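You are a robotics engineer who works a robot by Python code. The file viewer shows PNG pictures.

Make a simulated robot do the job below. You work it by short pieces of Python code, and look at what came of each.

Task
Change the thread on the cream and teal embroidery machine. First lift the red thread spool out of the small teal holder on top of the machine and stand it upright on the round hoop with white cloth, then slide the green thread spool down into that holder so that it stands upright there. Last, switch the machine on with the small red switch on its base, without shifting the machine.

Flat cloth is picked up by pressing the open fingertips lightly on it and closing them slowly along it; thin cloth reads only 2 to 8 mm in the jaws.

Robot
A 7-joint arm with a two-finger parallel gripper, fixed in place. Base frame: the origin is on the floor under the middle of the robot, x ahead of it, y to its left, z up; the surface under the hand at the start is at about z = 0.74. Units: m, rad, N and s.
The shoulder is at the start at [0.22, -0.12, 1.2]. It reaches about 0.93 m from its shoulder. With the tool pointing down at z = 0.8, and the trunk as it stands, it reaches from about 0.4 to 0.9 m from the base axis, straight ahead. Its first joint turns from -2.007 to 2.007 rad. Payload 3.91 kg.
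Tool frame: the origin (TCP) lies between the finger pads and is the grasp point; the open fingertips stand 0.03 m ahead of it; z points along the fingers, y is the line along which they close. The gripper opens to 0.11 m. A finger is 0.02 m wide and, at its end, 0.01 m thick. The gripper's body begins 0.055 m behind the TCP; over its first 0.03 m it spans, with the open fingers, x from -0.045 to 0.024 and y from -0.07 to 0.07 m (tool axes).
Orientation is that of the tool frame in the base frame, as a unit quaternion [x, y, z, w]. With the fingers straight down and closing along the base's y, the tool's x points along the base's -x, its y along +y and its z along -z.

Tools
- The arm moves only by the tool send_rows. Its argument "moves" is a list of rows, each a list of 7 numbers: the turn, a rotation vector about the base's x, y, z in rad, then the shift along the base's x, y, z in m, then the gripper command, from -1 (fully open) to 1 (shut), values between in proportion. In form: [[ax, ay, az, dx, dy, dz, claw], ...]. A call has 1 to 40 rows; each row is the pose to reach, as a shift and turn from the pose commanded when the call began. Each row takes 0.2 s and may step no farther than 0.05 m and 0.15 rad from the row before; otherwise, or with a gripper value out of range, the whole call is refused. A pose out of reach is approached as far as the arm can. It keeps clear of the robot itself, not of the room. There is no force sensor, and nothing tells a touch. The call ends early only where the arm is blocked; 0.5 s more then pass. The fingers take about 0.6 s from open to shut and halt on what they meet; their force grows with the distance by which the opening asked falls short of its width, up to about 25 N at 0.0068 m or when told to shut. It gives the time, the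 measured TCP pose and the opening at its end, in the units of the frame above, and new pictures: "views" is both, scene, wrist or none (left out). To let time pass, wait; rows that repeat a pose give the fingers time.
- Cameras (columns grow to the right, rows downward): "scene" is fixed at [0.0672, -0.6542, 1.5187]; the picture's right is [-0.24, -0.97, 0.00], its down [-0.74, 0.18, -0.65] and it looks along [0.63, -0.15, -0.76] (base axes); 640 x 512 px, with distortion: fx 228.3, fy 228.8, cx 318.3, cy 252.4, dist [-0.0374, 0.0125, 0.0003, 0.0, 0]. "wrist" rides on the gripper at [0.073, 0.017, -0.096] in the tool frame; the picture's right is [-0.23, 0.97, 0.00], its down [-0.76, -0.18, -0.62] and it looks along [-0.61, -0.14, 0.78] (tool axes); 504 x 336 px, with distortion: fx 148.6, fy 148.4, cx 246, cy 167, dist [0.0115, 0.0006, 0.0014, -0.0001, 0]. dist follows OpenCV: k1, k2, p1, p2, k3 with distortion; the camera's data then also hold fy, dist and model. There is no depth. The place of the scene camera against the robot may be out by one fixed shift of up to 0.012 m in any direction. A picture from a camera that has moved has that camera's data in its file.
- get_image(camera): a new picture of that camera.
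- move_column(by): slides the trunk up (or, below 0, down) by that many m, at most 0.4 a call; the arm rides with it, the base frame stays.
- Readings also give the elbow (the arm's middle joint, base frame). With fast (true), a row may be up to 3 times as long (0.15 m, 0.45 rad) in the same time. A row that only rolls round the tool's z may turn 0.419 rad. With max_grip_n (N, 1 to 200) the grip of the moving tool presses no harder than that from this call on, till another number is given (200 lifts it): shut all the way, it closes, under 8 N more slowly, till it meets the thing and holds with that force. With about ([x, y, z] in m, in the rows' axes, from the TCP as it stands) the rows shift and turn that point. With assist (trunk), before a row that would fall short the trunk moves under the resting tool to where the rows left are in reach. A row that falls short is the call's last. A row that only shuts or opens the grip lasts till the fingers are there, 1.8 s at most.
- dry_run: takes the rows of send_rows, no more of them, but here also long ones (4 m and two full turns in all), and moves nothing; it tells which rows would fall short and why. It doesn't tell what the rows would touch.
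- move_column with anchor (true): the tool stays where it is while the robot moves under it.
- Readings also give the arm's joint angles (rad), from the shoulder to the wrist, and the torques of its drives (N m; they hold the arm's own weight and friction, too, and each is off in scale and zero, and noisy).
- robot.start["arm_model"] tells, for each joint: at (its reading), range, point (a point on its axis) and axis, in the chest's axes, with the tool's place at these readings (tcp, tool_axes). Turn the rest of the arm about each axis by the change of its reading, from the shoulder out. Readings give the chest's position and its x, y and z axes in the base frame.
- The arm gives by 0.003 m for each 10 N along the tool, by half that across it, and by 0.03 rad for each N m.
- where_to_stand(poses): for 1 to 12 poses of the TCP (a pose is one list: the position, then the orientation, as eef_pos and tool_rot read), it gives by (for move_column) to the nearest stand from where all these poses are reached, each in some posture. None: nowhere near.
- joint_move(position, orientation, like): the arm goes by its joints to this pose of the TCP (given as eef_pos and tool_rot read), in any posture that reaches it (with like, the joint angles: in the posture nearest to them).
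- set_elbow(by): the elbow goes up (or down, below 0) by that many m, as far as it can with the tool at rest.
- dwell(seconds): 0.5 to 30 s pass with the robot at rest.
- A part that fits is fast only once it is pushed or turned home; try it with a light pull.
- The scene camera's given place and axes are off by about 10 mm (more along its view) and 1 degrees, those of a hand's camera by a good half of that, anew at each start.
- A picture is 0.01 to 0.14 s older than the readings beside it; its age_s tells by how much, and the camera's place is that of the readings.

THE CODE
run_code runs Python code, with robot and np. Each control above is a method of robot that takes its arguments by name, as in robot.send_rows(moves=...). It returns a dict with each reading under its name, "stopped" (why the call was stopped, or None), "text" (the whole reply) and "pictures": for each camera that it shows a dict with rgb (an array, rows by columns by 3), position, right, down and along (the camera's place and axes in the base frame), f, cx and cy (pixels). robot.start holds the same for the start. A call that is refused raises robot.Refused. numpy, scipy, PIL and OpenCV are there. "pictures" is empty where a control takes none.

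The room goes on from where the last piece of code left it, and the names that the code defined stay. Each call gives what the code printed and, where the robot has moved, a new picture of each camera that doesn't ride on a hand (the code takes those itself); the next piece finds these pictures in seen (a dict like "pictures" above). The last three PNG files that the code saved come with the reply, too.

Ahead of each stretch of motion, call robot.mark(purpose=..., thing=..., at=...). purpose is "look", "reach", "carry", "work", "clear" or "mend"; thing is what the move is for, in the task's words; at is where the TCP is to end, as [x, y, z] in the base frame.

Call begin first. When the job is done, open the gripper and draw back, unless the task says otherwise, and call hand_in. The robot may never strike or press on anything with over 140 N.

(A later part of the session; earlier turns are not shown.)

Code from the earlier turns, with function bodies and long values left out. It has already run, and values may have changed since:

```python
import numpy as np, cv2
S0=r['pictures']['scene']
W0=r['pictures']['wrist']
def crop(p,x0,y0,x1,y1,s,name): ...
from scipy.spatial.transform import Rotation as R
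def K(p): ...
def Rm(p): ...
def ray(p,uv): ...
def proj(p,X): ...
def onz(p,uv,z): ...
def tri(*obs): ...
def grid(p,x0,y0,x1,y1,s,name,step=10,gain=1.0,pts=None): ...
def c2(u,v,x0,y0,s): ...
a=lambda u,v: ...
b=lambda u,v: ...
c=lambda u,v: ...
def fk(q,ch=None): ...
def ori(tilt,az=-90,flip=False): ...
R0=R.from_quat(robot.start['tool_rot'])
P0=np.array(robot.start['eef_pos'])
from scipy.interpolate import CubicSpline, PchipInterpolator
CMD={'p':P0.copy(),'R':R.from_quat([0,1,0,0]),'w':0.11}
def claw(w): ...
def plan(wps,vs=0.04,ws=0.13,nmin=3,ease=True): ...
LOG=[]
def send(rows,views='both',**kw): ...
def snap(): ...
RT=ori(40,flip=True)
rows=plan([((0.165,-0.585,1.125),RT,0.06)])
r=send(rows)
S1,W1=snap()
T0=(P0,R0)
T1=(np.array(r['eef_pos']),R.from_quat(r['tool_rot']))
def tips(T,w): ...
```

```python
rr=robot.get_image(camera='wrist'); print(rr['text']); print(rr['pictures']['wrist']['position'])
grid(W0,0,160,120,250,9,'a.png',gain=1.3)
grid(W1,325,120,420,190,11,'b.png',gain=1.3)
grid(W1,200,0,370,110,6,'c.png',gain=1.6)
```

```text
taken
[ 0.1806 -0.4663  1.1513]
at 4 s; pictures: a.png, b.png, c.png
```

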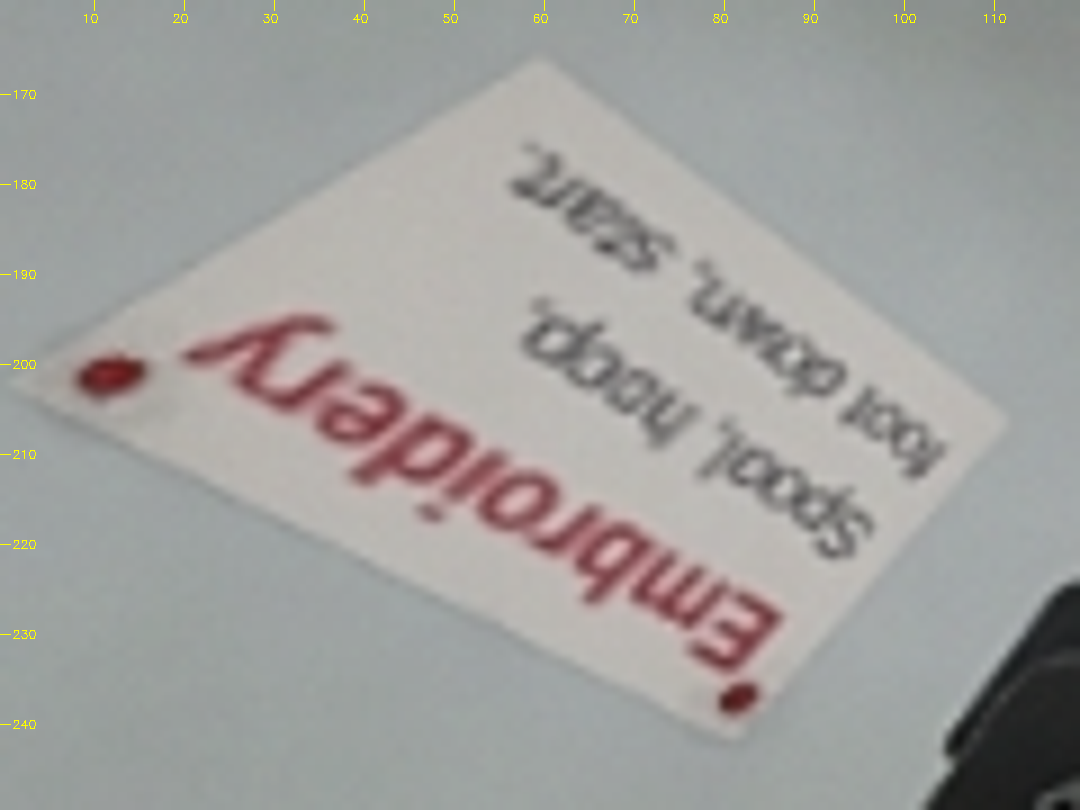

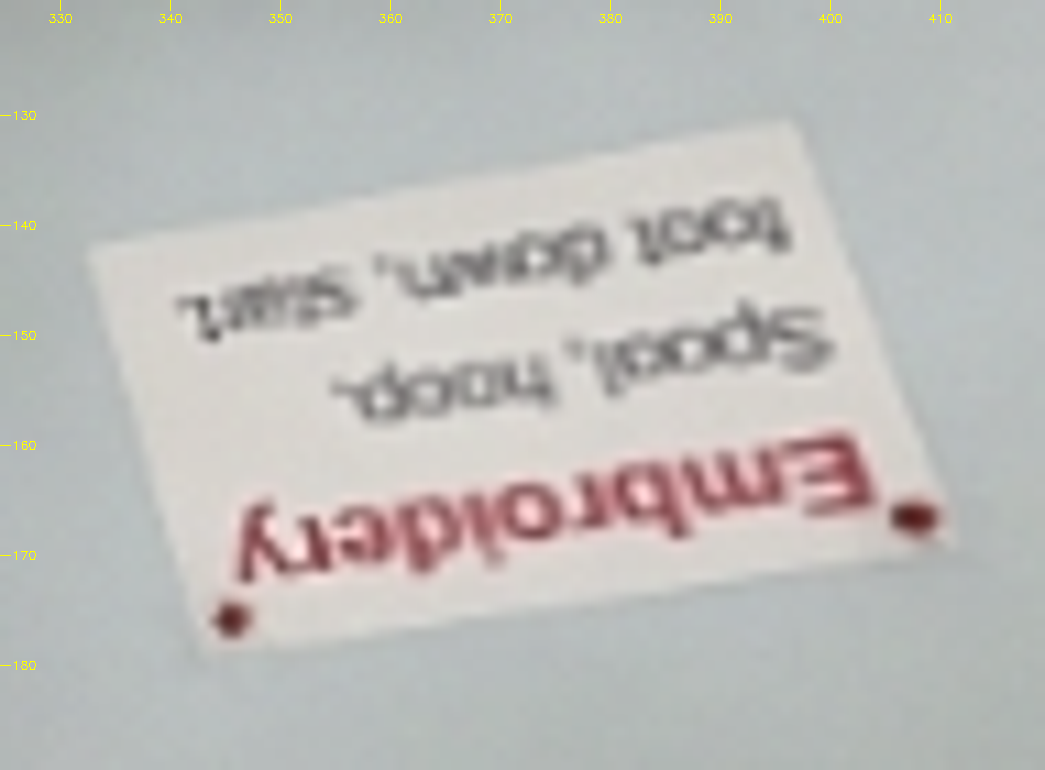

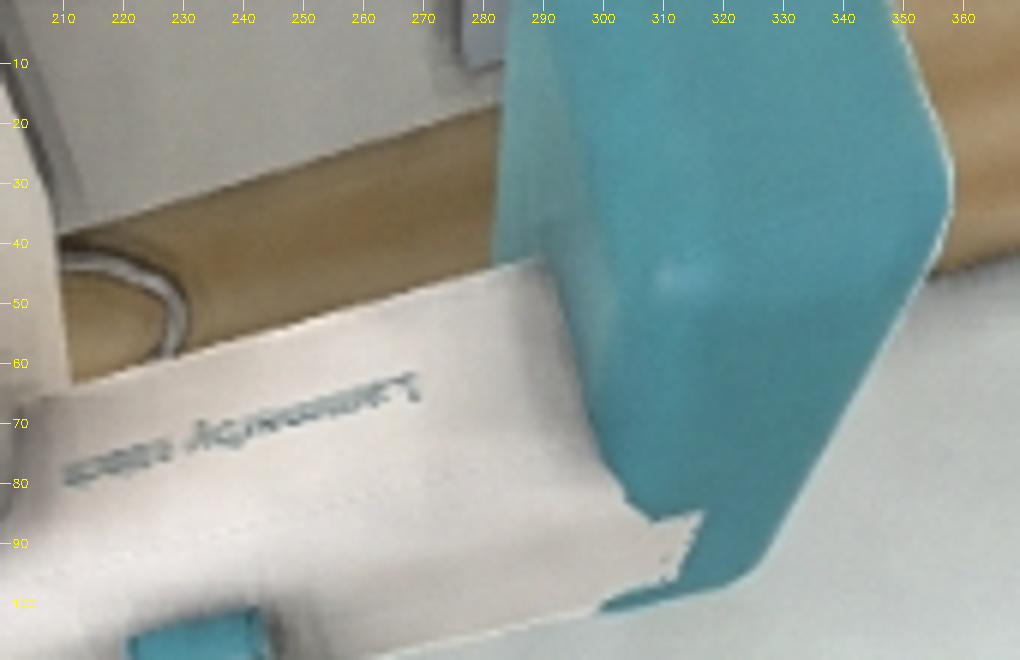

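```python
from scipy.optimize import least_squares
MOUNT_P=np.array([0.0734,0.017,-0.096]); MOUNT_R=R.from_matrix(np.array([[-0.2272,0.9738,-0.0014],[-0.7621,-0.1786,-0.6222],[-0.6062,-0.1403,0.7828]]).T)
VIEWS={'W0':(W0,T0),'W1':(W1,T1)}
# free points
PT={'pinA':{'W0':(11.8,201.3),'W1':(345.6,175.9)},'pinB':{'W0':(81.6,237),'W1':(407.6,166.6)},
 'pc1':{'W0':(59.5,165.6),'W1':(332.3,142)},'pc2':{'W0':(111.8,206.3),'W1':(396.5,130)},
 'zf1':{'W0':(119.5,95.3),'W1':(317,84.6),'S':(304.6,328.6)},'zf2':{'W0':(108,98.2),'W1':(312,96),'S':(315,326.6)},
 'white':{'S':b(241,650),'W0':(261.2,147.3)},'blue':{'S':b(530,800),'W0':c(424,247)},
 'green':{'S':(226.6,349.7),'W0':(249.6,86.2)},'yel':{'S':(230.3,393.9),'W0':(235.3,36)},
 'pl1':{'S':(269.6,344.6),'W0':(207.3,91.5)},'pl2':{'S':(272.6,384.2),'W0':c(384,89)},
 'red':{'S':(323.3,383.9),'W1':(236.9,128.2)}}
# holder corners (sx,sy,top)
HC={(1,1,1):{'S':(312.7,378.6),'W0':(52.8,9.0),'W1':(244.0,108.0)},(1,-1,1):{'S':(329.3,374.6),'W0':(32.7,16.5),'W1':(247.4,119.3)},
    (-1,1,1):{'S':(316.8,398.6),'W1':(221.7,113.0)},(-1,-1,1):{'S':(333.6,394.0),'W1':(227.4,123.7)},
    (1,1,0):{'W0':(63,12),'W1':(242.7,100.7)},(-1,1,0):{'W1':(220.6,106)}}
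# fingertip corners: (view, T-name, w, sx, sy, uv)
FT=[('W0','W0',.11,1,-1,(183.6,155.6)),('W0','W0',.11,-1,-1,(192.3,170)),('W0','W0',.11,1,1,(300.6,132)),('W0','W0',.11,-1,1,(300.6,150.3)),
    ('W1','W1',.06,1,-1,(208.3,150.4)),('W1','W1',.06,-1,-1,(215,166)),('W1','W1',.06,1,1,(272.4,137.3)),
    ('S','W0',.11,1,-1,(197,279.3)),('S','W0',.11,1,1,(128.6,291.3)),('S','W0',.11,-1,1,(131.6,282)),
    ('S','W1',.06,-1,-1,(281.3,397.3)),('S','W1',.06,-1,1,(276.3,357)),('S','W1',.06,1,1,(269,361.3))]
def mk(p,pos,Rot):
    q=dict(p); M=Rot.as_matrix(); q['position']=np.array(pos); q['right'],q['down'],q['along']=M[:,0],M[:,1],M[:,2]; return q
def toolpose(p,T):
    Rc=R.from_matrix(Rm(p)); Rt=Rc*MOUNT_R.inv(); pt=p['position']-Rt.apply(MOUNT_P)
    Rt=R.from_rotvec(0.5*(T[1]*Rt.inv()).as_rotvec())*Rt
    return 0.5*(pt+T[0]),Rt
def unpack(x):
    cams={};tools={}
    cams['S']=mk(S0,S0['position']+x[0:3],R.from_matrix(Rm(S0))*R.from_rotvec(x[3:6]))
    i=20
    for k,(p,T) in VIEWS.items():
        tp,tr=toolpose(p,T); tp=tp+x[i:i+3]; tr=R.from_rotvec(x[i+3:i+6])*tr; i+=6; tools[k]=(tp,tr)
        cams[k]=mk(p,tp+tr.apply(MOUNT_P+x[6:9]),tr*MOUNT_R*R.from_rotvec(x[9:12]))
    pts={}
    for k in PT: pts[k]=x[i:i+3]; i+=3
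    return cams,tools,pts
def hcorner(x,k):
    cx,cy,zt,zb,h,yaw=x[12:18]; v=R.from_rotvec([0,0,yaw]).apply([k[0]*h,k[1]*h,0]); return np.array([cx+v[0],cy+v[1],zt if k[2] else zb])
EXTRA=[]
def res(x,lab=None):
    cams,tools,pts=unpack(x); o=[]
    def add(n,v):
        o.append(np.atleast_1d(v))
        if lab is not None: lab.append((n,np.round(v,2)))
    add('prior',np.r_[x[0:3]/0.009,x[3:6]/0.012,x[6:9]/0.004,x[9:12]/0.007,(x[18]-0.03)/0.0015,(x[19]-0.01)/0.001])
    for j,k in enumerate(VIEWS): add('pose'+k,np.r_[x[20+6*j:23+6*j]/0.0005,x[23+6*j:26+6*j]/0.0015])
    for k,ob in PT.items():
        for v,uv in ob.items(): add(k+v,(proj(cams[v],pts[k])[0]-uv)/0.5)
    for k,ob in HC.items():
        for v,uv in ob.items(): add(str(k)+v,(proj(cams[v],hcorner(x,k))[0]-uv)/0.5)
    for v,t,w,sx,sy,uv in FT:
        add('ft'+v+t,(proj(cams[v],tools[t][0]+tools[t][1].apply([sx*x[19],sy*w/2,x[18]]))[0]-uv)/0.5)
    for f in EXTRA: add('extra',f(x,cams,tools,pts))
    return np.concatenate(o)
def solve(verbose=True):
    global X,CAM,TOOL,PTS
    allc={'S':S0,**{k:v[0] for k,v in VIEWS.items()}}
    x0=np.r_[np.zeros(12),[0.153,-0.685,1.024,1.01,0.017,0,0.03,0.01],np.zeros(6*len(VIEWS)),np.concatenate([tri(*[(allc[v],uv) for v,uv in ob.items()])[0] for ob in PT.values()])]
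    s=least_squares(res,x0,loss='soft_l1',x_scale=0.01); X=s.x; CAM,TOOL,PTS=unpack(X)
    sd=np.sqrt(np.diag(np.linalg.inv(s.jac.T@s.jac)))
    print('cost',s.cost,'scene',X[:6],'wrist',X[6:12],'\nholder',X[12:18],'sd',sd[12:18],'tip',X[18:20])
    for k in PTS: print(k,PTS[k])
    if verbose:
        lab=[];res(X,lab); print([(n,v.tolist()) for n,v in lab if np.abs(v).max()>1.5])
solve()
```

```text
cost 15.658598603707292 scene [-0.0015  0.0066  0.005  -0.0031  0.0088 -0.0104] wrist [ 0.0013  0.0039  0.0045  0.0026  0.005  -0.0041] 
holder [ 0.1491 -0.6845  1.0141  1.0013  0.0173 -0.0109] sd [0.0009 0.0019 0.002  0.0021 0.0003 0.0125] tip [0.0284 0.0095]
pinA [ 0.3888 -0.9046  1.1231]
pinB [ 0.5328 -0.9031  1.1232]
pc1 [ 0.38   -0.906   1.0238]
pc2 [ 0.5438 -0.9088  1.0226]
zf1 [ 0.2775 -0.6731  0.9999]
zf2 [ 0.277  -0.6981  1.    ]
white [ 0.6047 -0.4304  0.7514]
blue [ 0.4555 -0.6014  0.7523]
green [ 0.3559 -0.4295  0.7779]
yel [ 0.2296 -0.4413  0.7764]
pl1 [ 0.3389 -0.5648  0.7858]
pl2 [ 0.2221 -0.5612  0.7908]
red [ 0.1493 -0.6843  1.035 ]
[('(1, 1, 1)W0', [1.65, 1.17]), ('ftSW1', [0.15, 1.64])]
at 4 s; pictures: none, as the robot has not moved
```

```python
rows=plan([((0.150,-0.655,1.064),RT,0.05)],vs=0.03)
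r=send(rows)
S2,W2=snap(); T2=(np.array(r['eef_pos']),R.from_quat(r['tool_rot']))
def wcam(p,T):
    tp,tr=toolpose(p,T); return mk(p,tp+tr.apply(MOUNT_P+X[6:9]),tr*MOUNT_R*R.from_rotvec(X[9:12]))
C2=wcam(W2,T2); print(toolpose(W2,T2)[0])
hp=[hcorner(X,(i,j,k)) for i in(1,-1) for j in (1,-1) for k in (0,1)]
pp=proj(C2,hp+[PTS['red']]); print(pp.round(1).tolist())
crop(W2,0,0,504,336,2,'a.png')
grid(W2,205,95,280,170,14,'b.png',step=5,gain=1.5,pts=pp)
grid(S2,280,345,350,425,12,'c.png',step=5,gain=1.6)
```

```text
rows 6 stopped None t 6.2 pos [0.1479, -0.6526, 1.0641] err [-0.0021  0.0024  0.0001] rot err [-0.0017  0.0037  0.0062] open 0.0495
q [1.393, 0.571, -0.429, 2.164, 2.295, 0.4, -2.337] tau [-0.54, -15.38, -1.66, -5.34, 0.2, 0.45, 0.03] elbow [0.2482, -0.3548, 1.5025] chest [0.2213, -0.0015, 1.1993]
[ 0.1475 -0.6539  1.0638]
[[254.2, 107.8], [256.2, 119.8], [257.0, 124.5], [258.7, 134.4], [219.8, 115.3], [221.2, 127.1], [229.0, 130.3], [230.2, 140.0], [244.5, 149.3]]
at 6 s; pictures: scene, a.png, b.png, c.png
```

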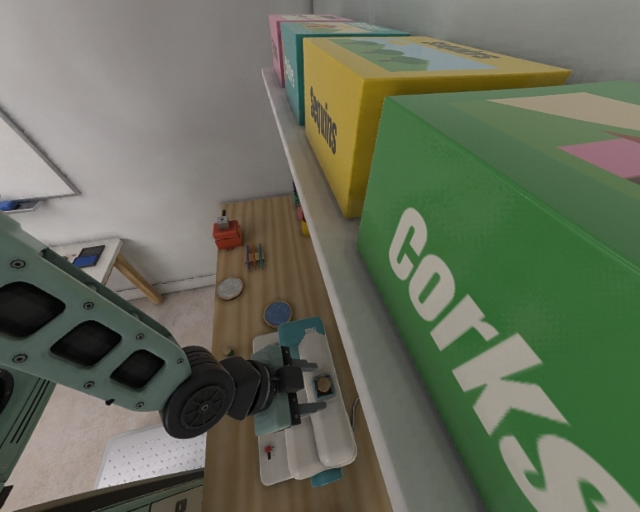

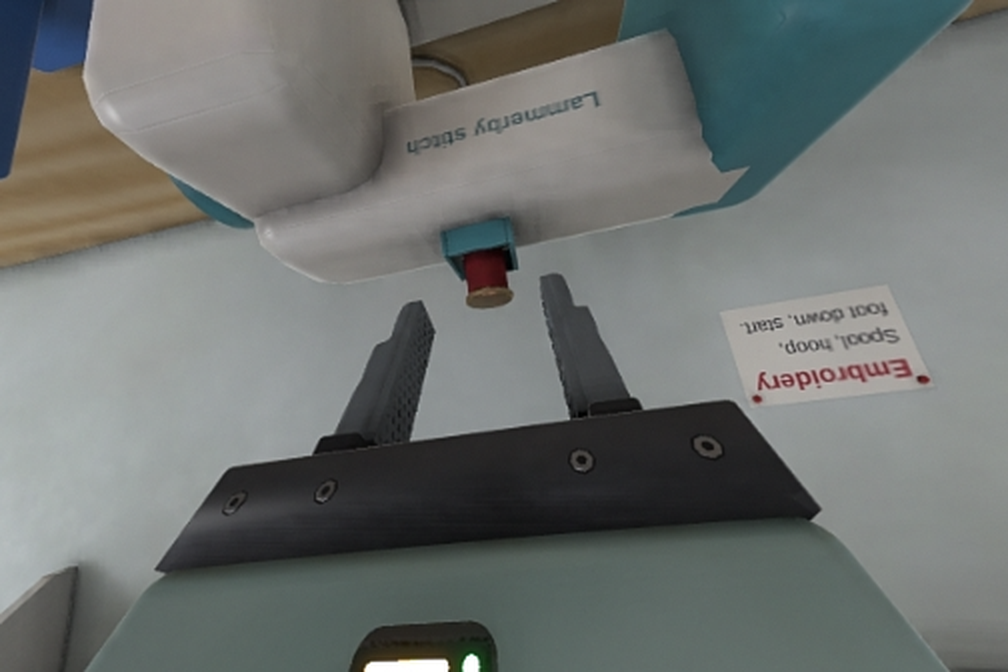

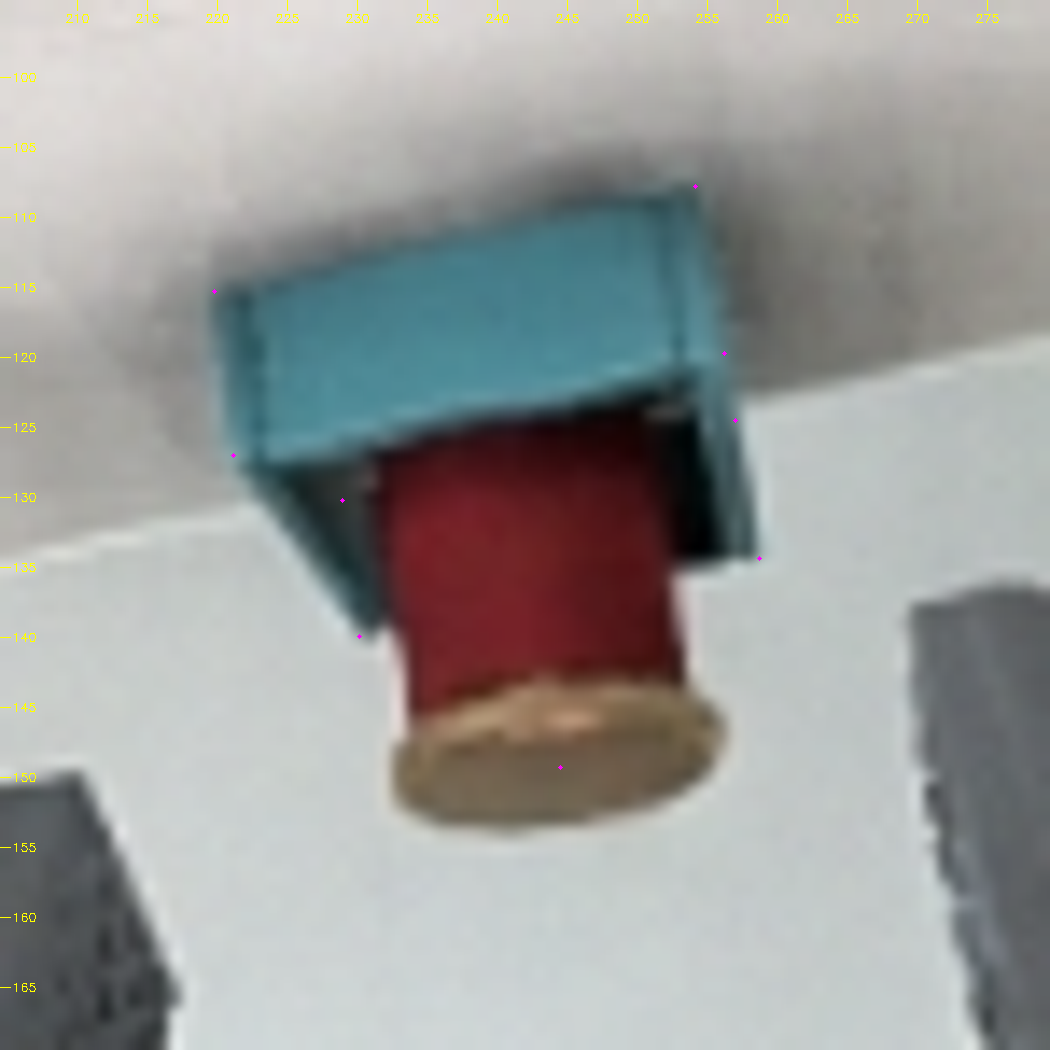

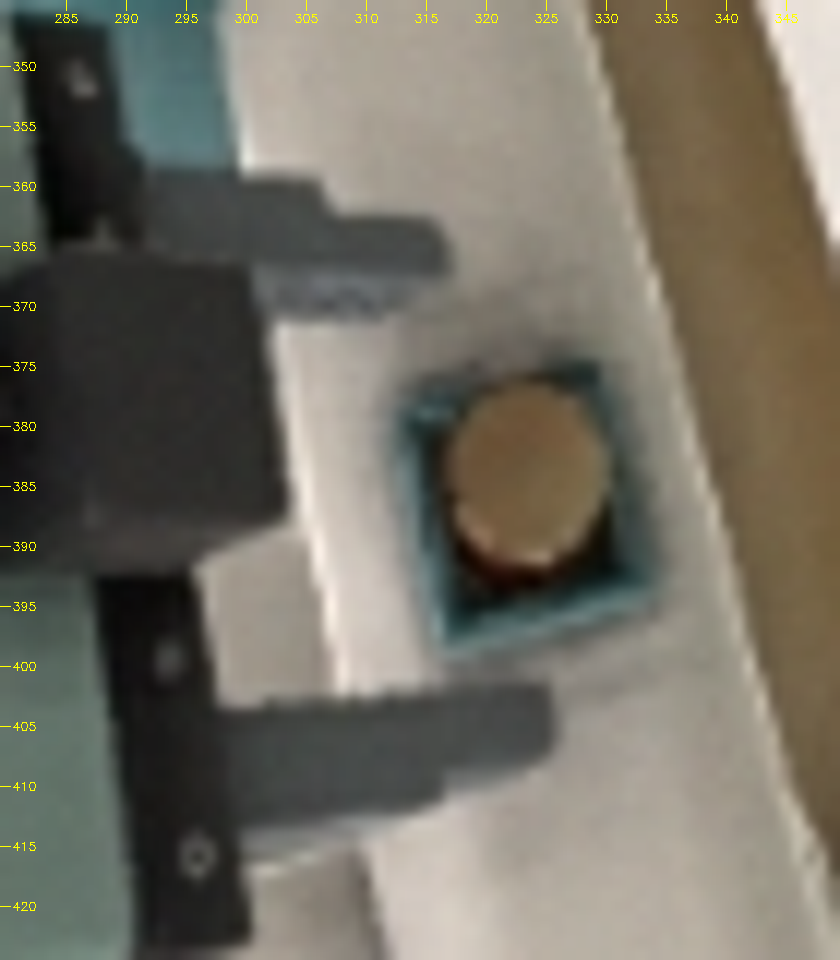

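```python
VIEWS['W2']=(W2,T2)
for k,uv in {(1,1,1):(256.1,119.8),(1,-1,1):(258.7,134.4),(-1,1,1):(221.0,127.2),(-1,-1,1):(230.2,140.3),(1,1,0):(254.2,107.6),(-1,1,0):(219.7,115.3)}.items(): HC[k]['W2']=uv
PT['red']['W2']=(244.4,149.4)
FT+=[('W2','W2',.05,1,-1,(210.3,149.6)),('W2','W2',.05,-1,-1,(217.2,165.6)),('W2','W2',.05,1,1,(269.4,137.8)),('S','W2',.05,-1,-1,(325.3,401.4)),('S','W2',.05,-1,1,(317,367.2)),('S','W2',.05,1,1,(310,371))]
def redblob(p,u,v,rad=5):
    im=p['rgb'].astype(float); y,x=np.mgrid[v-rad:v+rad+1,u-rad:u+rad+1]; w=im[y,x,0]-im[y,x,1]; w=np.clip(w-0.4*w.max(),0,None); return ((w*x).sum()/w.sum(),(w*y).sum()/w.sum())
PT['pinA']['W2']=redblob(W2,378,199,4); PT['pinB']['W2']=redblob(W2,461,189,4)
PT['zf1']['W2']=(374.6,83.3)
solve()
print('bias',TOOL['W2'][0]-CMD['p'], (TOOL['W2'][1]*CMD['R'].inv()).as_rotvec())
d=np.linalg.norm(PTS['red']-CAM['W2']['position']); print('flange dia',np.hypot(256.3-232.4,3)*((PTS['red']-CAM['W2']['position'])@CAM['W2']['along'])/148.6)
def row(p,Rr,w): return [*map(float,(Rr*CMD['R'].inv()).as_rotvec()),*map(float,np.array(p)-CMD['p']),claw(w)]
for az in (-90,-75):
    Rh=ori(40,az,True)
    print(az,robot.dry_run(moves=[row((0.15,-0.672,1.045),RT,0),row((0.15,-0.672,1.08),RT,0),row((0.25,-0.54,1.07),RT,0),row((0.605,-0.42,0.85),Rh,0),row((0.605,-0.42,0.80),Rh,0),row((0.6,-0.39,0.86),Rh,0),row((0.356,-0.39,0.85),RT,0),row((0.356,-0.418,0.786),RT,0),row((0.33,-0.43,1.0),RT,0),row((0.15,-0.672,1.08),RT,0),row((0.15,-0.55,1.08),RT,0),row((0.1,-0.5,0.83),RT,0)])['text'])
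```

```text
cost 47.95958675142222 scene [-0.0013  0.0077  0.0062 -0.0037  0.0111 -0.0106] wrist [ 0.0011  0.0038  0.0037  0.0032  0.0057 -0.0036] 
holder [ 0.149  -0.6844  1.0146  1.0017  0.0174 -0.0096] sd [0.0005 0.0015 0.0017 0.0017 0.0002 0.0095] tip [0.0275 0.0096]
pinA [ 0.388  -0.9019  1.1243]
pinB [ 0.5311 -0.8999  1.1244]
pc1 [ 0.3797 -0.9046  1.0248]
pc2 [ 0.5427 -0.9068  1.0239]
zf1 [ 0.2774 -0.674   1.    ]
zf2 [ 0.277  -0.6981  1.0004]
white [ 0.6072 -0.4301  0.7476]
blue [ 0.4564 -0.602   0.7502]
green [ 0.3563 -0.4294  0.7763]
yel [ 0.2296 -0.4412  0.7755]
pl1 [ 0.3391 -0.5651  0.7846]
pl2 [ 0.222  -0.5613  0.7901]
red [ 0.1492 -0.6842  1.0356]
[('prior', [-0.14, 0.85, 0.69, -0.31, 0.92, -0.88, 0.28, 0.95, 0.94, 0.45, 0.81, -0.51, -1.67, -0.4]), ('(1, 1, 1)W0', [1.67, 1.08]), ('ftSW1', [-0.02, 1.74]), ('ftW2W2', [5.83, -0.35]), ('ftW2W2', [5.43, -0.79]), ('ftW2W2', [-6.43, 1.84]), ('ftSW2', [-1.87, -4.74]), ('ftSW2', [1.37, 5.03]), ('ftSW2', [0.6, 4.55])]
bias [-0.0023  0.0013 -0.0002] [-0.0019  0.005   0.0051]
flange dia 0.025209036176187402
-90 would fall short: row 7, 8, 9, 10, 11, 12 (row 7: joint 4 at its end (1 is at the shoulder); short by 0.023 m and 0.0 rad; another posture of the arm reaches the last pose; with assist the robot looks for a place from which the rows are in reach)
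-75 would fall short: row 4, 7, 8, 9, 10, 11, 12 (row 4: joint 4 at its end (1 is at the shoulder); short by 0.361 m and 0.227 rad; another posture of the arm reaches the last pose; with assist the robot looks for a place from which the rows are in reach)
at 6 s; pictures: scene
```

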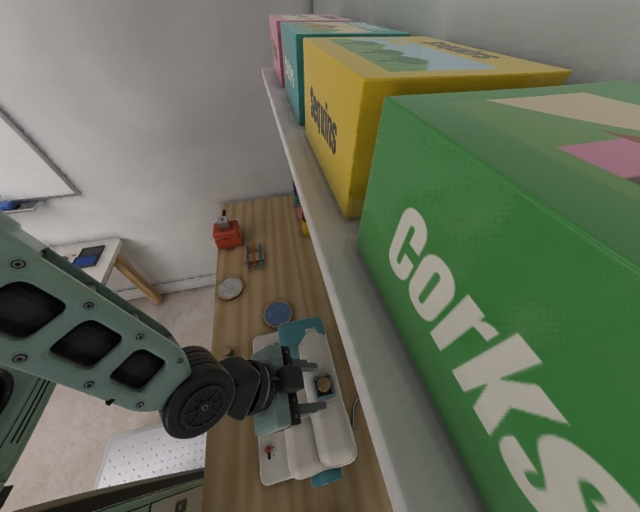

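```python
FT=FT[:-6]; solve(False)
q=np.array(r['joint angles']); q[3]=2.5656; print('min dist',np.linalg.norm(fk(q)[2][5]-fk(q)[2][1]))
O=lambda az,t=40:ori(t,az,True)
seq=[((0.15,-0.672,1.046),O(-90)),((0.15,-0.672,1.078),O(-90)),((0.24,-0.62,1.095),O(-93)),((0.36,-0.55,1.05),O(-100)),((0.5,-0.47,0.95),O(-108)),((0.607,-0.42,0.84),O(-115)),((0.607,-0.42,0.795),O(-115)),
((0.60,-0.40,0.84),O(-115)),((0.48,-0.39,0.85),O(-120)),((0.385,-0.395,0.83),O(-125)),((0.363,-0.42,0.786),O(-125)),((0.363,-0.43,0.83),O(-125)),((0.34,-0.5,0.93),O(-122)),((0.28,-0.56,1.05),O(-110)),((0.2,-0.62,1.09),O(-97)),((0.15,-0.672,1.075),O(-90)),((0.15,-0.672,1.046),O(-90)),((0.15,-0.63,1.08),O(-90)),((0.15,-0.55,1.04),O(-95,30)),((0.14,-0.51,0.93),O(-100,25)),((0.13,-0.51,0.83),O(-100,25))]
for p,Rr in seq: print(p,round(np.linalg.norm(np.array(p)-Rr.apply([0,0,0.205])-[0.221,-0.12,1.2]),3),end='; ')
print(robot.dry_run(moves=[row(p,Rr,0) for p,Rr in seq])['text'])
```

```text
cost 17.45106713216004 scene [-0.0011  0.0075  0.0062 -0.0039  0.011  -0.0115] wrist [ 0.0014  0.0038  0.004   0.0028  0.0059 -0.004 ] 
holder [ 0.149  -0.6848  1.0141  1.0011  0.0174 -0.0087] sd [0.0006 0.0016 0.0016 0.0017 0.0002 0.0095] tip [0.0281 0.0095]
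pinA [ 0.3883 -0.9024  1.124 ]
pinB [ 0.5317 -0.9005  1.124 ]
pc1 [ 0.38   -0.9051  1.0243]
pc2 [ 0.5434 -0.9075  1.0234]
zf1 [ 0.2775 -0.6743  0.9995]
zf2 [ 0.2772 -0.6984  0.9999]
white [ 0.6079 -0.43    0.7461]
blue [ 0.4567 -0.6022  0.7491]
green [ 0.3565 -0.4294  0.775 ]
yel [ 0.2295 -0.4413  0.7743]
pl1 [ 0.3393 -0.5653  0.7835]
pl2 [ 0.222  -0.5616  0.7891]
red [ 0.1491 -0.6845  1.0351]
min dist 0.28040926118659704
(0.15, -0.672, 1.046) 0.426; (0.15, -0.672, 1.078) 0.428; (0.24, -0.62, 1.095) 0.373; (0.36, -0.55, 1.05) 0.341; (0.5, -0.47, 0.95) 0.402; (0.607, -0.42, 0.84) 0.519; (0.607, -0.42, 0.795) 0.538; (0.6, -0.4, 0.84) 0.506; (0.48, -0.39, 0.85) 0.409; (0.385, -0.395, 0.83) 0.361; (0.363, -0.42, 0.786) 0.388; (0.363, -0.43, 0.83) 0.365; (0.34, -0.5, 0.93) 0.347; (0.28, -0.56, 1.05) 0.333; (0.2, -0.62, 1.09) 0.372; (0.15, -0.672, 1.075) 0.427; (0.15, -0.672, 1.046) 0.426; (0.15, -0.63, 1.08) 0.387; (0.15, -0.55, 1.04) 0.334; (0.14, -0.51, 0.93) 0.323; (0.13, -0.51, 0.83) 0.364; every row is in reach
at 6 s; pictures: scene
```

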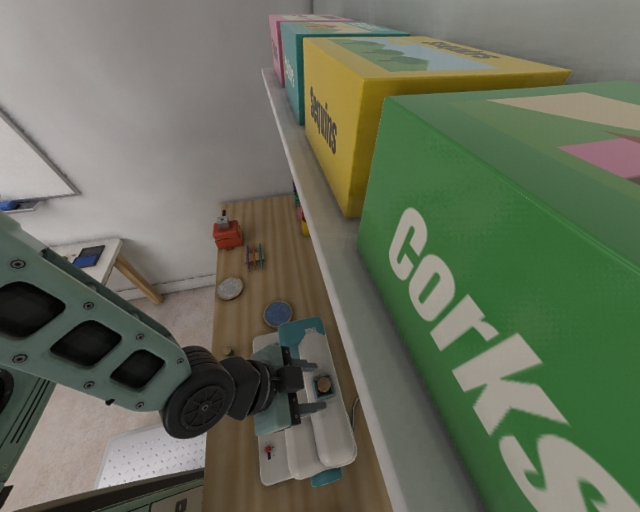

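```python
BIAS=np.array([-0.0023,0.0013,-0.0002])
G=np.array([0.149,-0.672,1.0455])
rows=plan([(G-BIAS,RT,0.05)],vs=0.012)
rows+=[rows[-1][:6]+[1.0]]
r=send(rows,max_grip_n=15)
S3,W3=snap(); T3=(np.array(r['eef_pos']),R.from_quat(r['tool_rot'])); C3=wcam(W3,T3); print(toolpose(W3,T3)[0])
hp=[hcorner(X,(i,j,k)) for i in(1,-1) for j in (1,-1) for k in (0,1)]
grid(W3,205,105,285,190,12,'a.png',step=5,gain=1.5,pts=proj(C3,hp+[PTS['red']]))
grid(S3,285,345,355,425,12,'b.png',step=5,gain=1.6)
```

```text
rows 5 stopped None t 9.0 pos [0.15, -0.673, 1.0448] err [-0.0013  0.0003 -0.0009] rot err [0.0028 0.0002 0.0089] open 0.025
q [1.396, 0.644, -0.421, 2.098, 2.297, 0.408, -2.311] tau [0.09, -16.5, -2.23, -5.23, 0.23, 0.46, 0.01] elbow [0.2459, -0.3743, 1.4829] chest [0.2213, -0.0016, 1.1993]
[ 0.1502 -0.6733  1.0455]
at 9 s; pictures: scene, a.png, b.png
```

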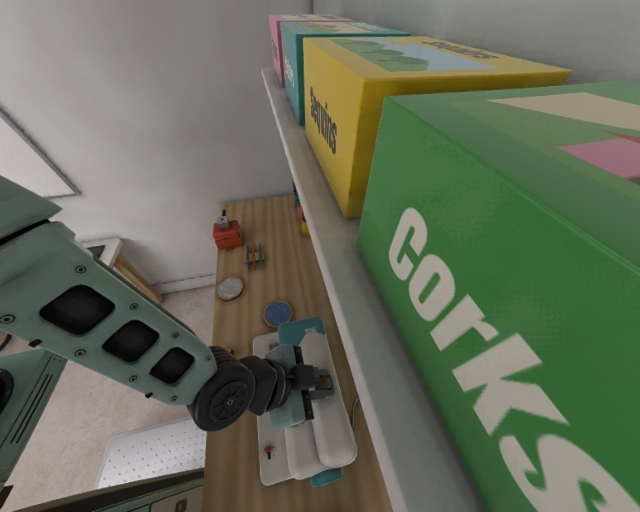

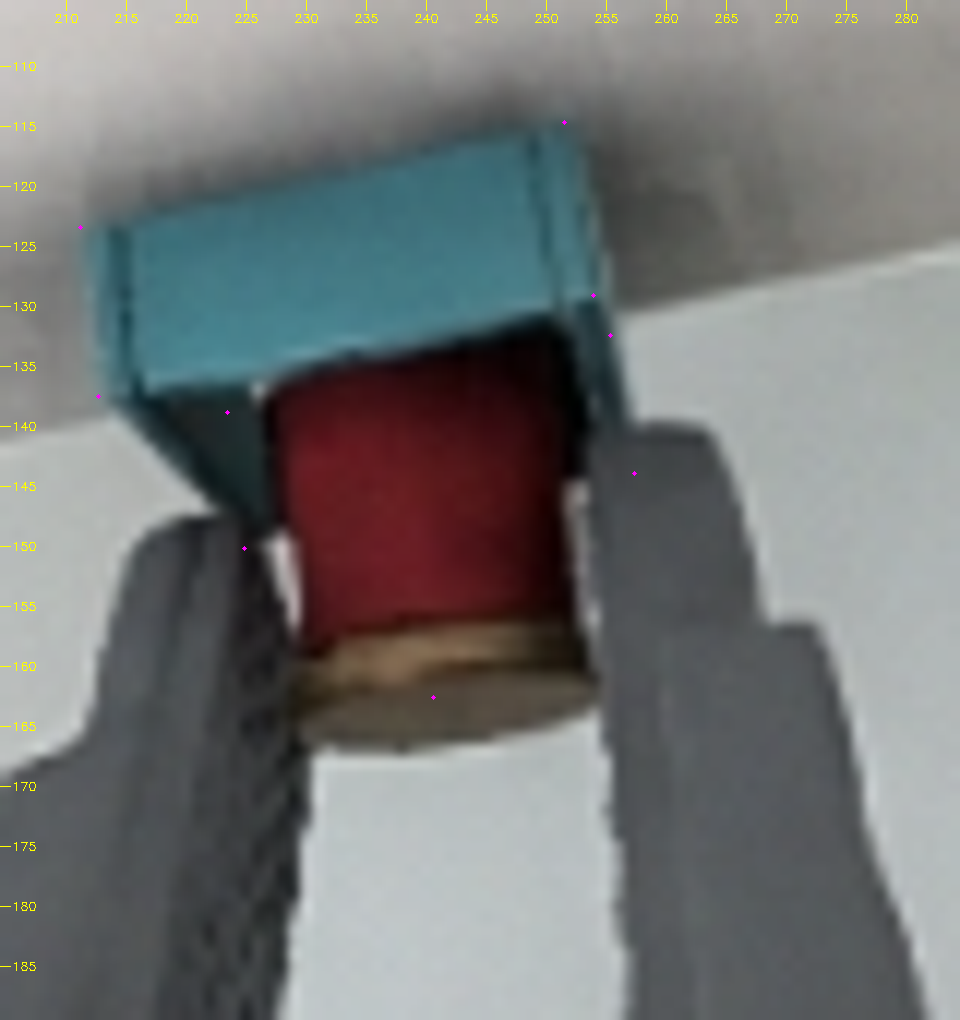

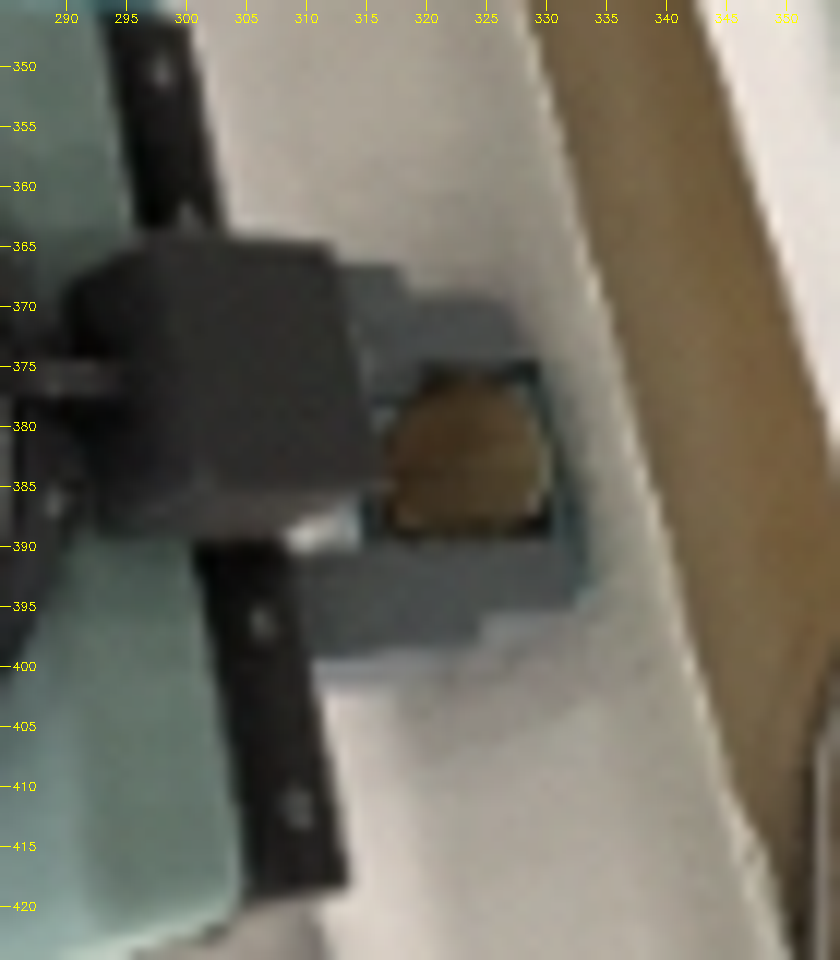

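```python
p=CMD['p'].copy()
robot.mark(purpose='carry',thing='red thread spool to the round hoop with white cloth',at=[0.612,-0.42,0.796])
rows=plan([(p+[0,0,0.033],RT,0),((0.24,-0.615,1.095),O(-93),0),((0.37,-0.545,1.05),O(-100),0),((0.52,-0.465,0.95),O(-108),0),(np.array([0.612,-0.42,0.838])-BIAS,O(-115),0)],vs=0.04)
print(len(rows)); print(np.array(rows)[:7,3:6]); d=robot.dry_run(moves=rows)['text']; print(d)
if 'every row' in d:
    r=send(rows)
    S4,W4=snap(); T4=(np.array(r['eef_pos']),R.from_quat(r['tool_rot'])); C4=wcam(W4,T4); print(toolpose(W4,T4)[0])
    crop(W4,0,0,504,336,2,'a.png')
    grid(W4,170,60,310,190,7,'b.png',step=10,gain=1.5,pts=proj(C4,[PTS['white']]))
    grid(S4,190,240,270,320,12,'c.png',step=5,gain=1.6)
```

```text
22
[[0.     0.     0.0071]
 [0.     0.     0.0266]
 [0.0046 0.0031 0.038 ]
 [0.0314 0.0213 0.045 ]
 [0.068  0.0454 0.0486]
 [0.0992 0.0644 0.0488]
 [0.128  0.0806 0.0431]]
every row is in reach
rows 22 stopped None t 14.4 pos [0.6117, -0.4204, 0.8377] err [-0.0026  0.0009 -0.0005] rot err [0.0029 0.0021 0.0062] open 0.025
q [0.059, 1.225, -0.419, 1.744, 2.433, -0.45, -0.703] tau [-0.31, -21.12, -4.41, -2.17, -0.22, -0.57, -0.02] elbow [0.5896, -0.1563, 1.2958] chest [0.2216, -0.0003, 1.1982]
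[ 0.6114 -0.4206  0.8377]
at 14 s; pictures: scene, a.png, b.png, c.png
```

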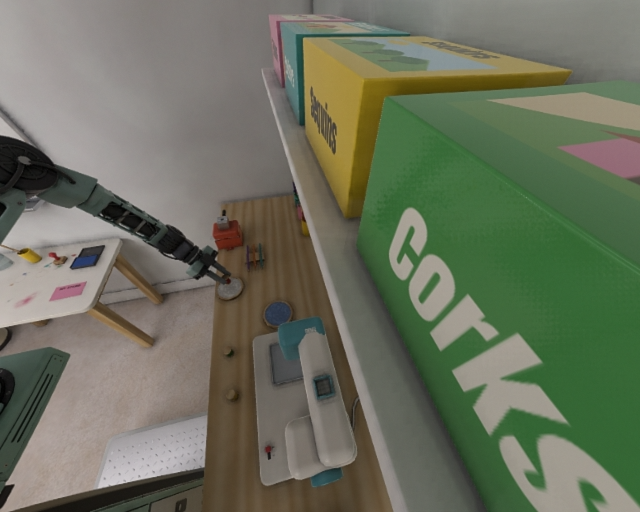

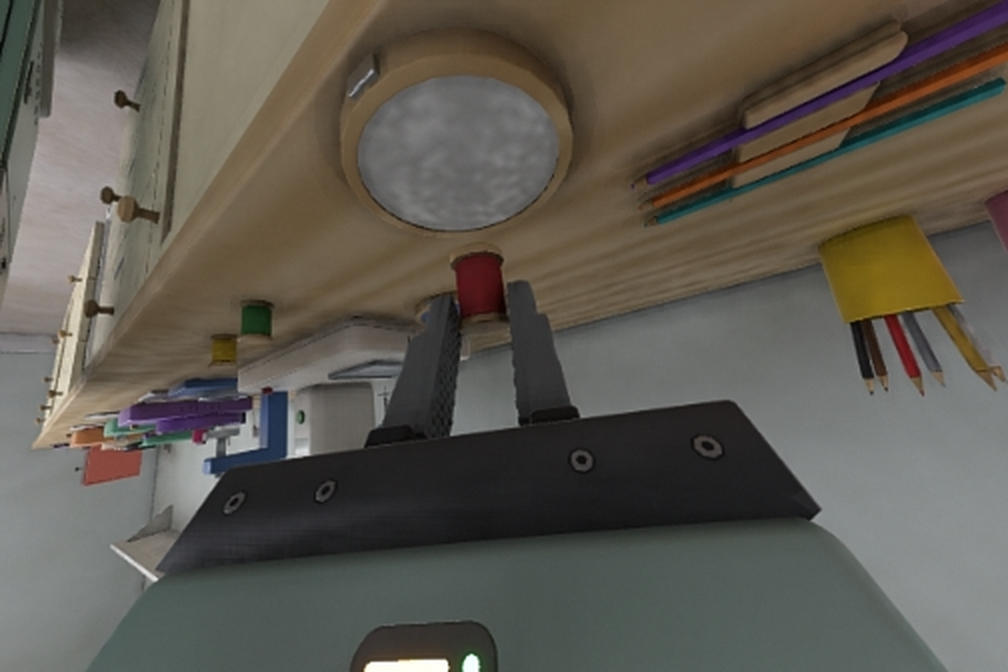

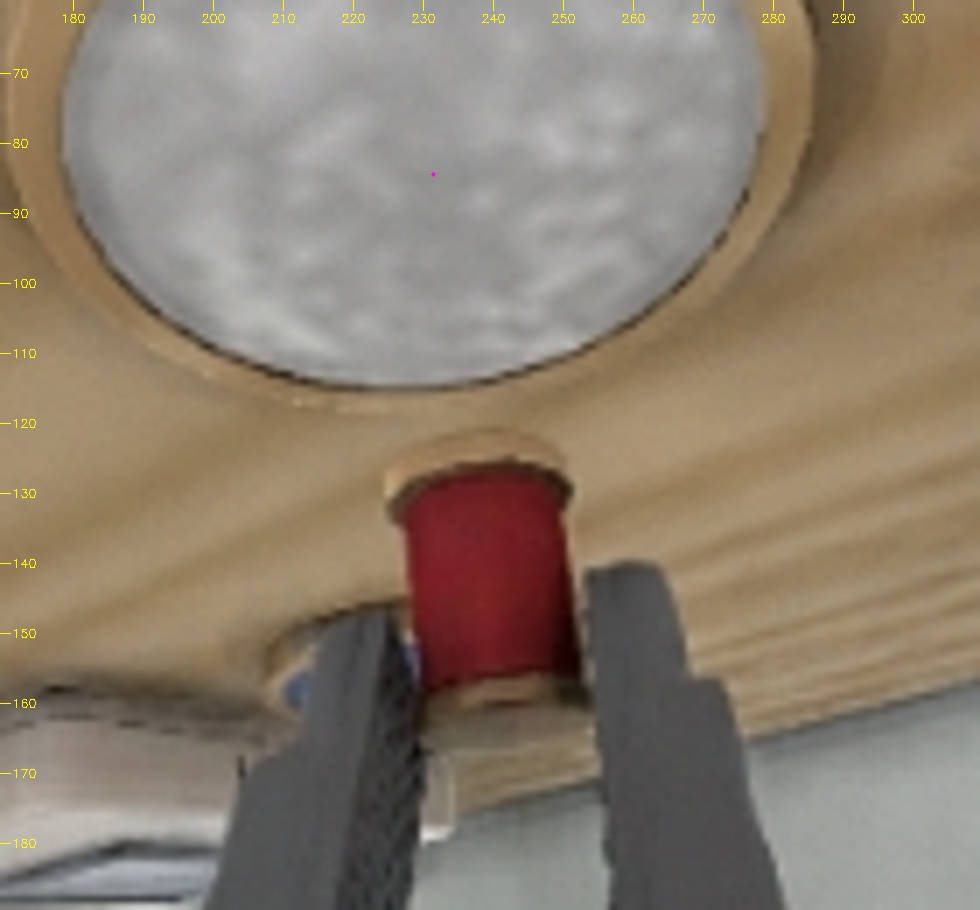

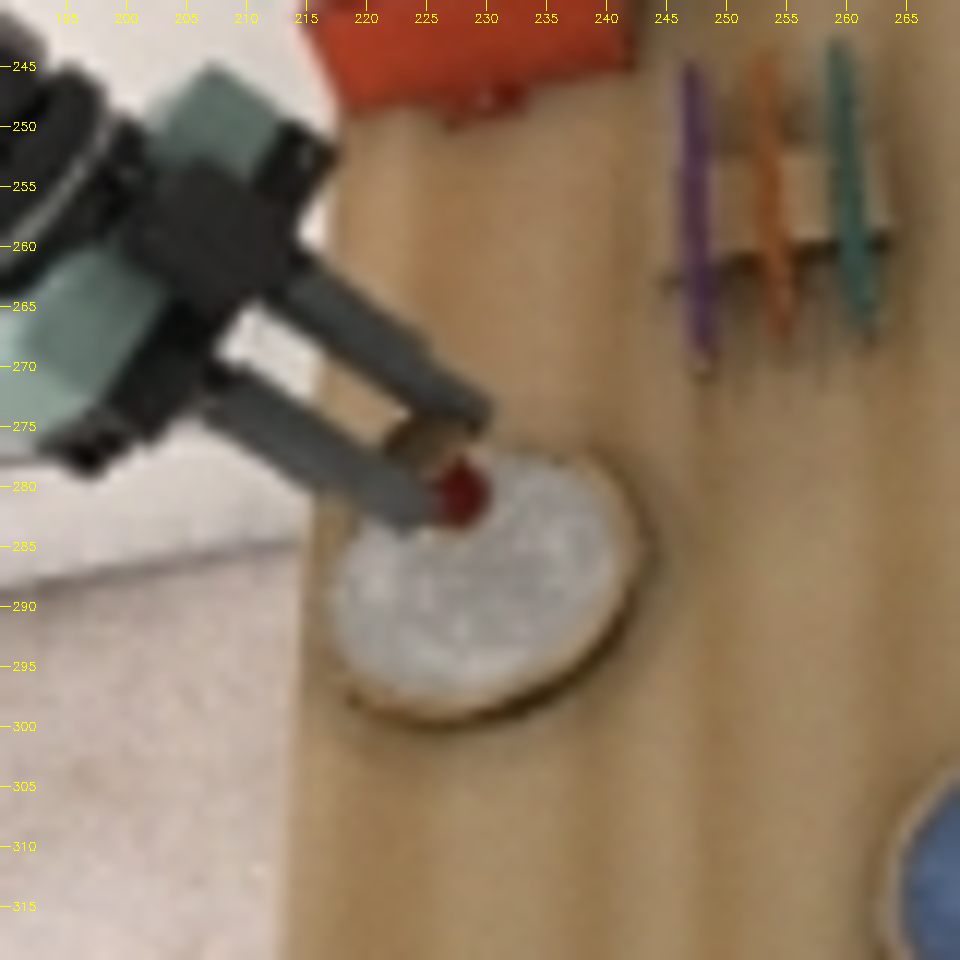

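```python
from scipy.ndimage import map_coordinates, gaussian_filter
def edge_pts(p,c0,rmin,rmax,feat,angs,ax=1.0):
    im=p['rgb'].astype(float); F=gaussian_filter(feat(im),0.6); out=[]
    for a_ in angs:
        rs=np.arange(rmin,rmax,0.1); u=c0[0]+rs*np.cos(a_); v=c0[1]+ax*rs*np.sin(a_)
        f=map_coordinates(F,[v,u],order=3); g=-np.gradient(f); i=np.argmax(g); out.append((u[i],v[i]))
    return np.array(out)
fb=lambda im:im[...,2]
E4=edge_pts(W4,(228,76),42,56,fb,np.linspace(0,2*np.pi,24,endpoint=False),0.77)
E0=edge_pts(W0,(261,147),7,13,fb,np.linspace(0,2*np.pi,12,endpoint=False),0.95)
ES=edge_pts(S0,(229.5,288),8,13.5,fb,np.linspace(0,2*np.pi,12,endpoint=False),0.9)
grid(W4,160,5,300,125,7,'a.png',gain=1.5,pts=E4)
grid(W4,95,135,165,215,14,'b.png',step=5,gain=1.8,pts=proj(C4,[PTS['green'],PTS['yel']]))
grid(S4,305,365,345,405,22,'c.png',step=5,gain=1.6,pts=proj(CAM['S'],hp))
for z in (0.742,0.746,0.75,0.754,0.758):
    o=[]
    for cam,E in [(C4,E4),(CAM['W0'],E0),(CAM['S'],ES)]:
        P=np.array([onz(cam,e,z)[:2] for e in E]); s=least_squares(lambda x:np.linalg.norm(P-x[:2],axis=1)-x[2],[0.6,-0.43,0.05],loss='soft_l1',f_scale=0.001); o.append(s.x)
    print(z,o)
```

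```text
0.742 [array([ 0.602 , -0.4367,  0.0501]), array([ 0.6131, -0.4307,  0.0493]), array([ 0.6122, -0.4281,  0.0482])]
0.746 [array([ 0.6046, -0.4329,  0.0484]), array([ 0.6107, -0.4306,  0.0489]), array([ 0.6094, -0.4293,  0.0479])]
0.75 [array([ 0.6072, -0.4291,  0.0468]), array([ 0.6082, -0.4306,  0.0486]), array([ 0.6066, -0.4304,  0.0477])]
0.754 [array([ 0.6098, -0.4252,  0.0451]), array([ 0.6058, -0.4305,  0.0482]), array([ 0.6038, -0.4315,  0.0474])]
0.758 [array([ 0.6124, -0.4214,  0.0434]), array([ 0.6033, -0.4304,  0.0479]), array([ 0.601 , -0.4326,  0.0472])]
at 14 s; pictures: a.png, b.png, c.png
```

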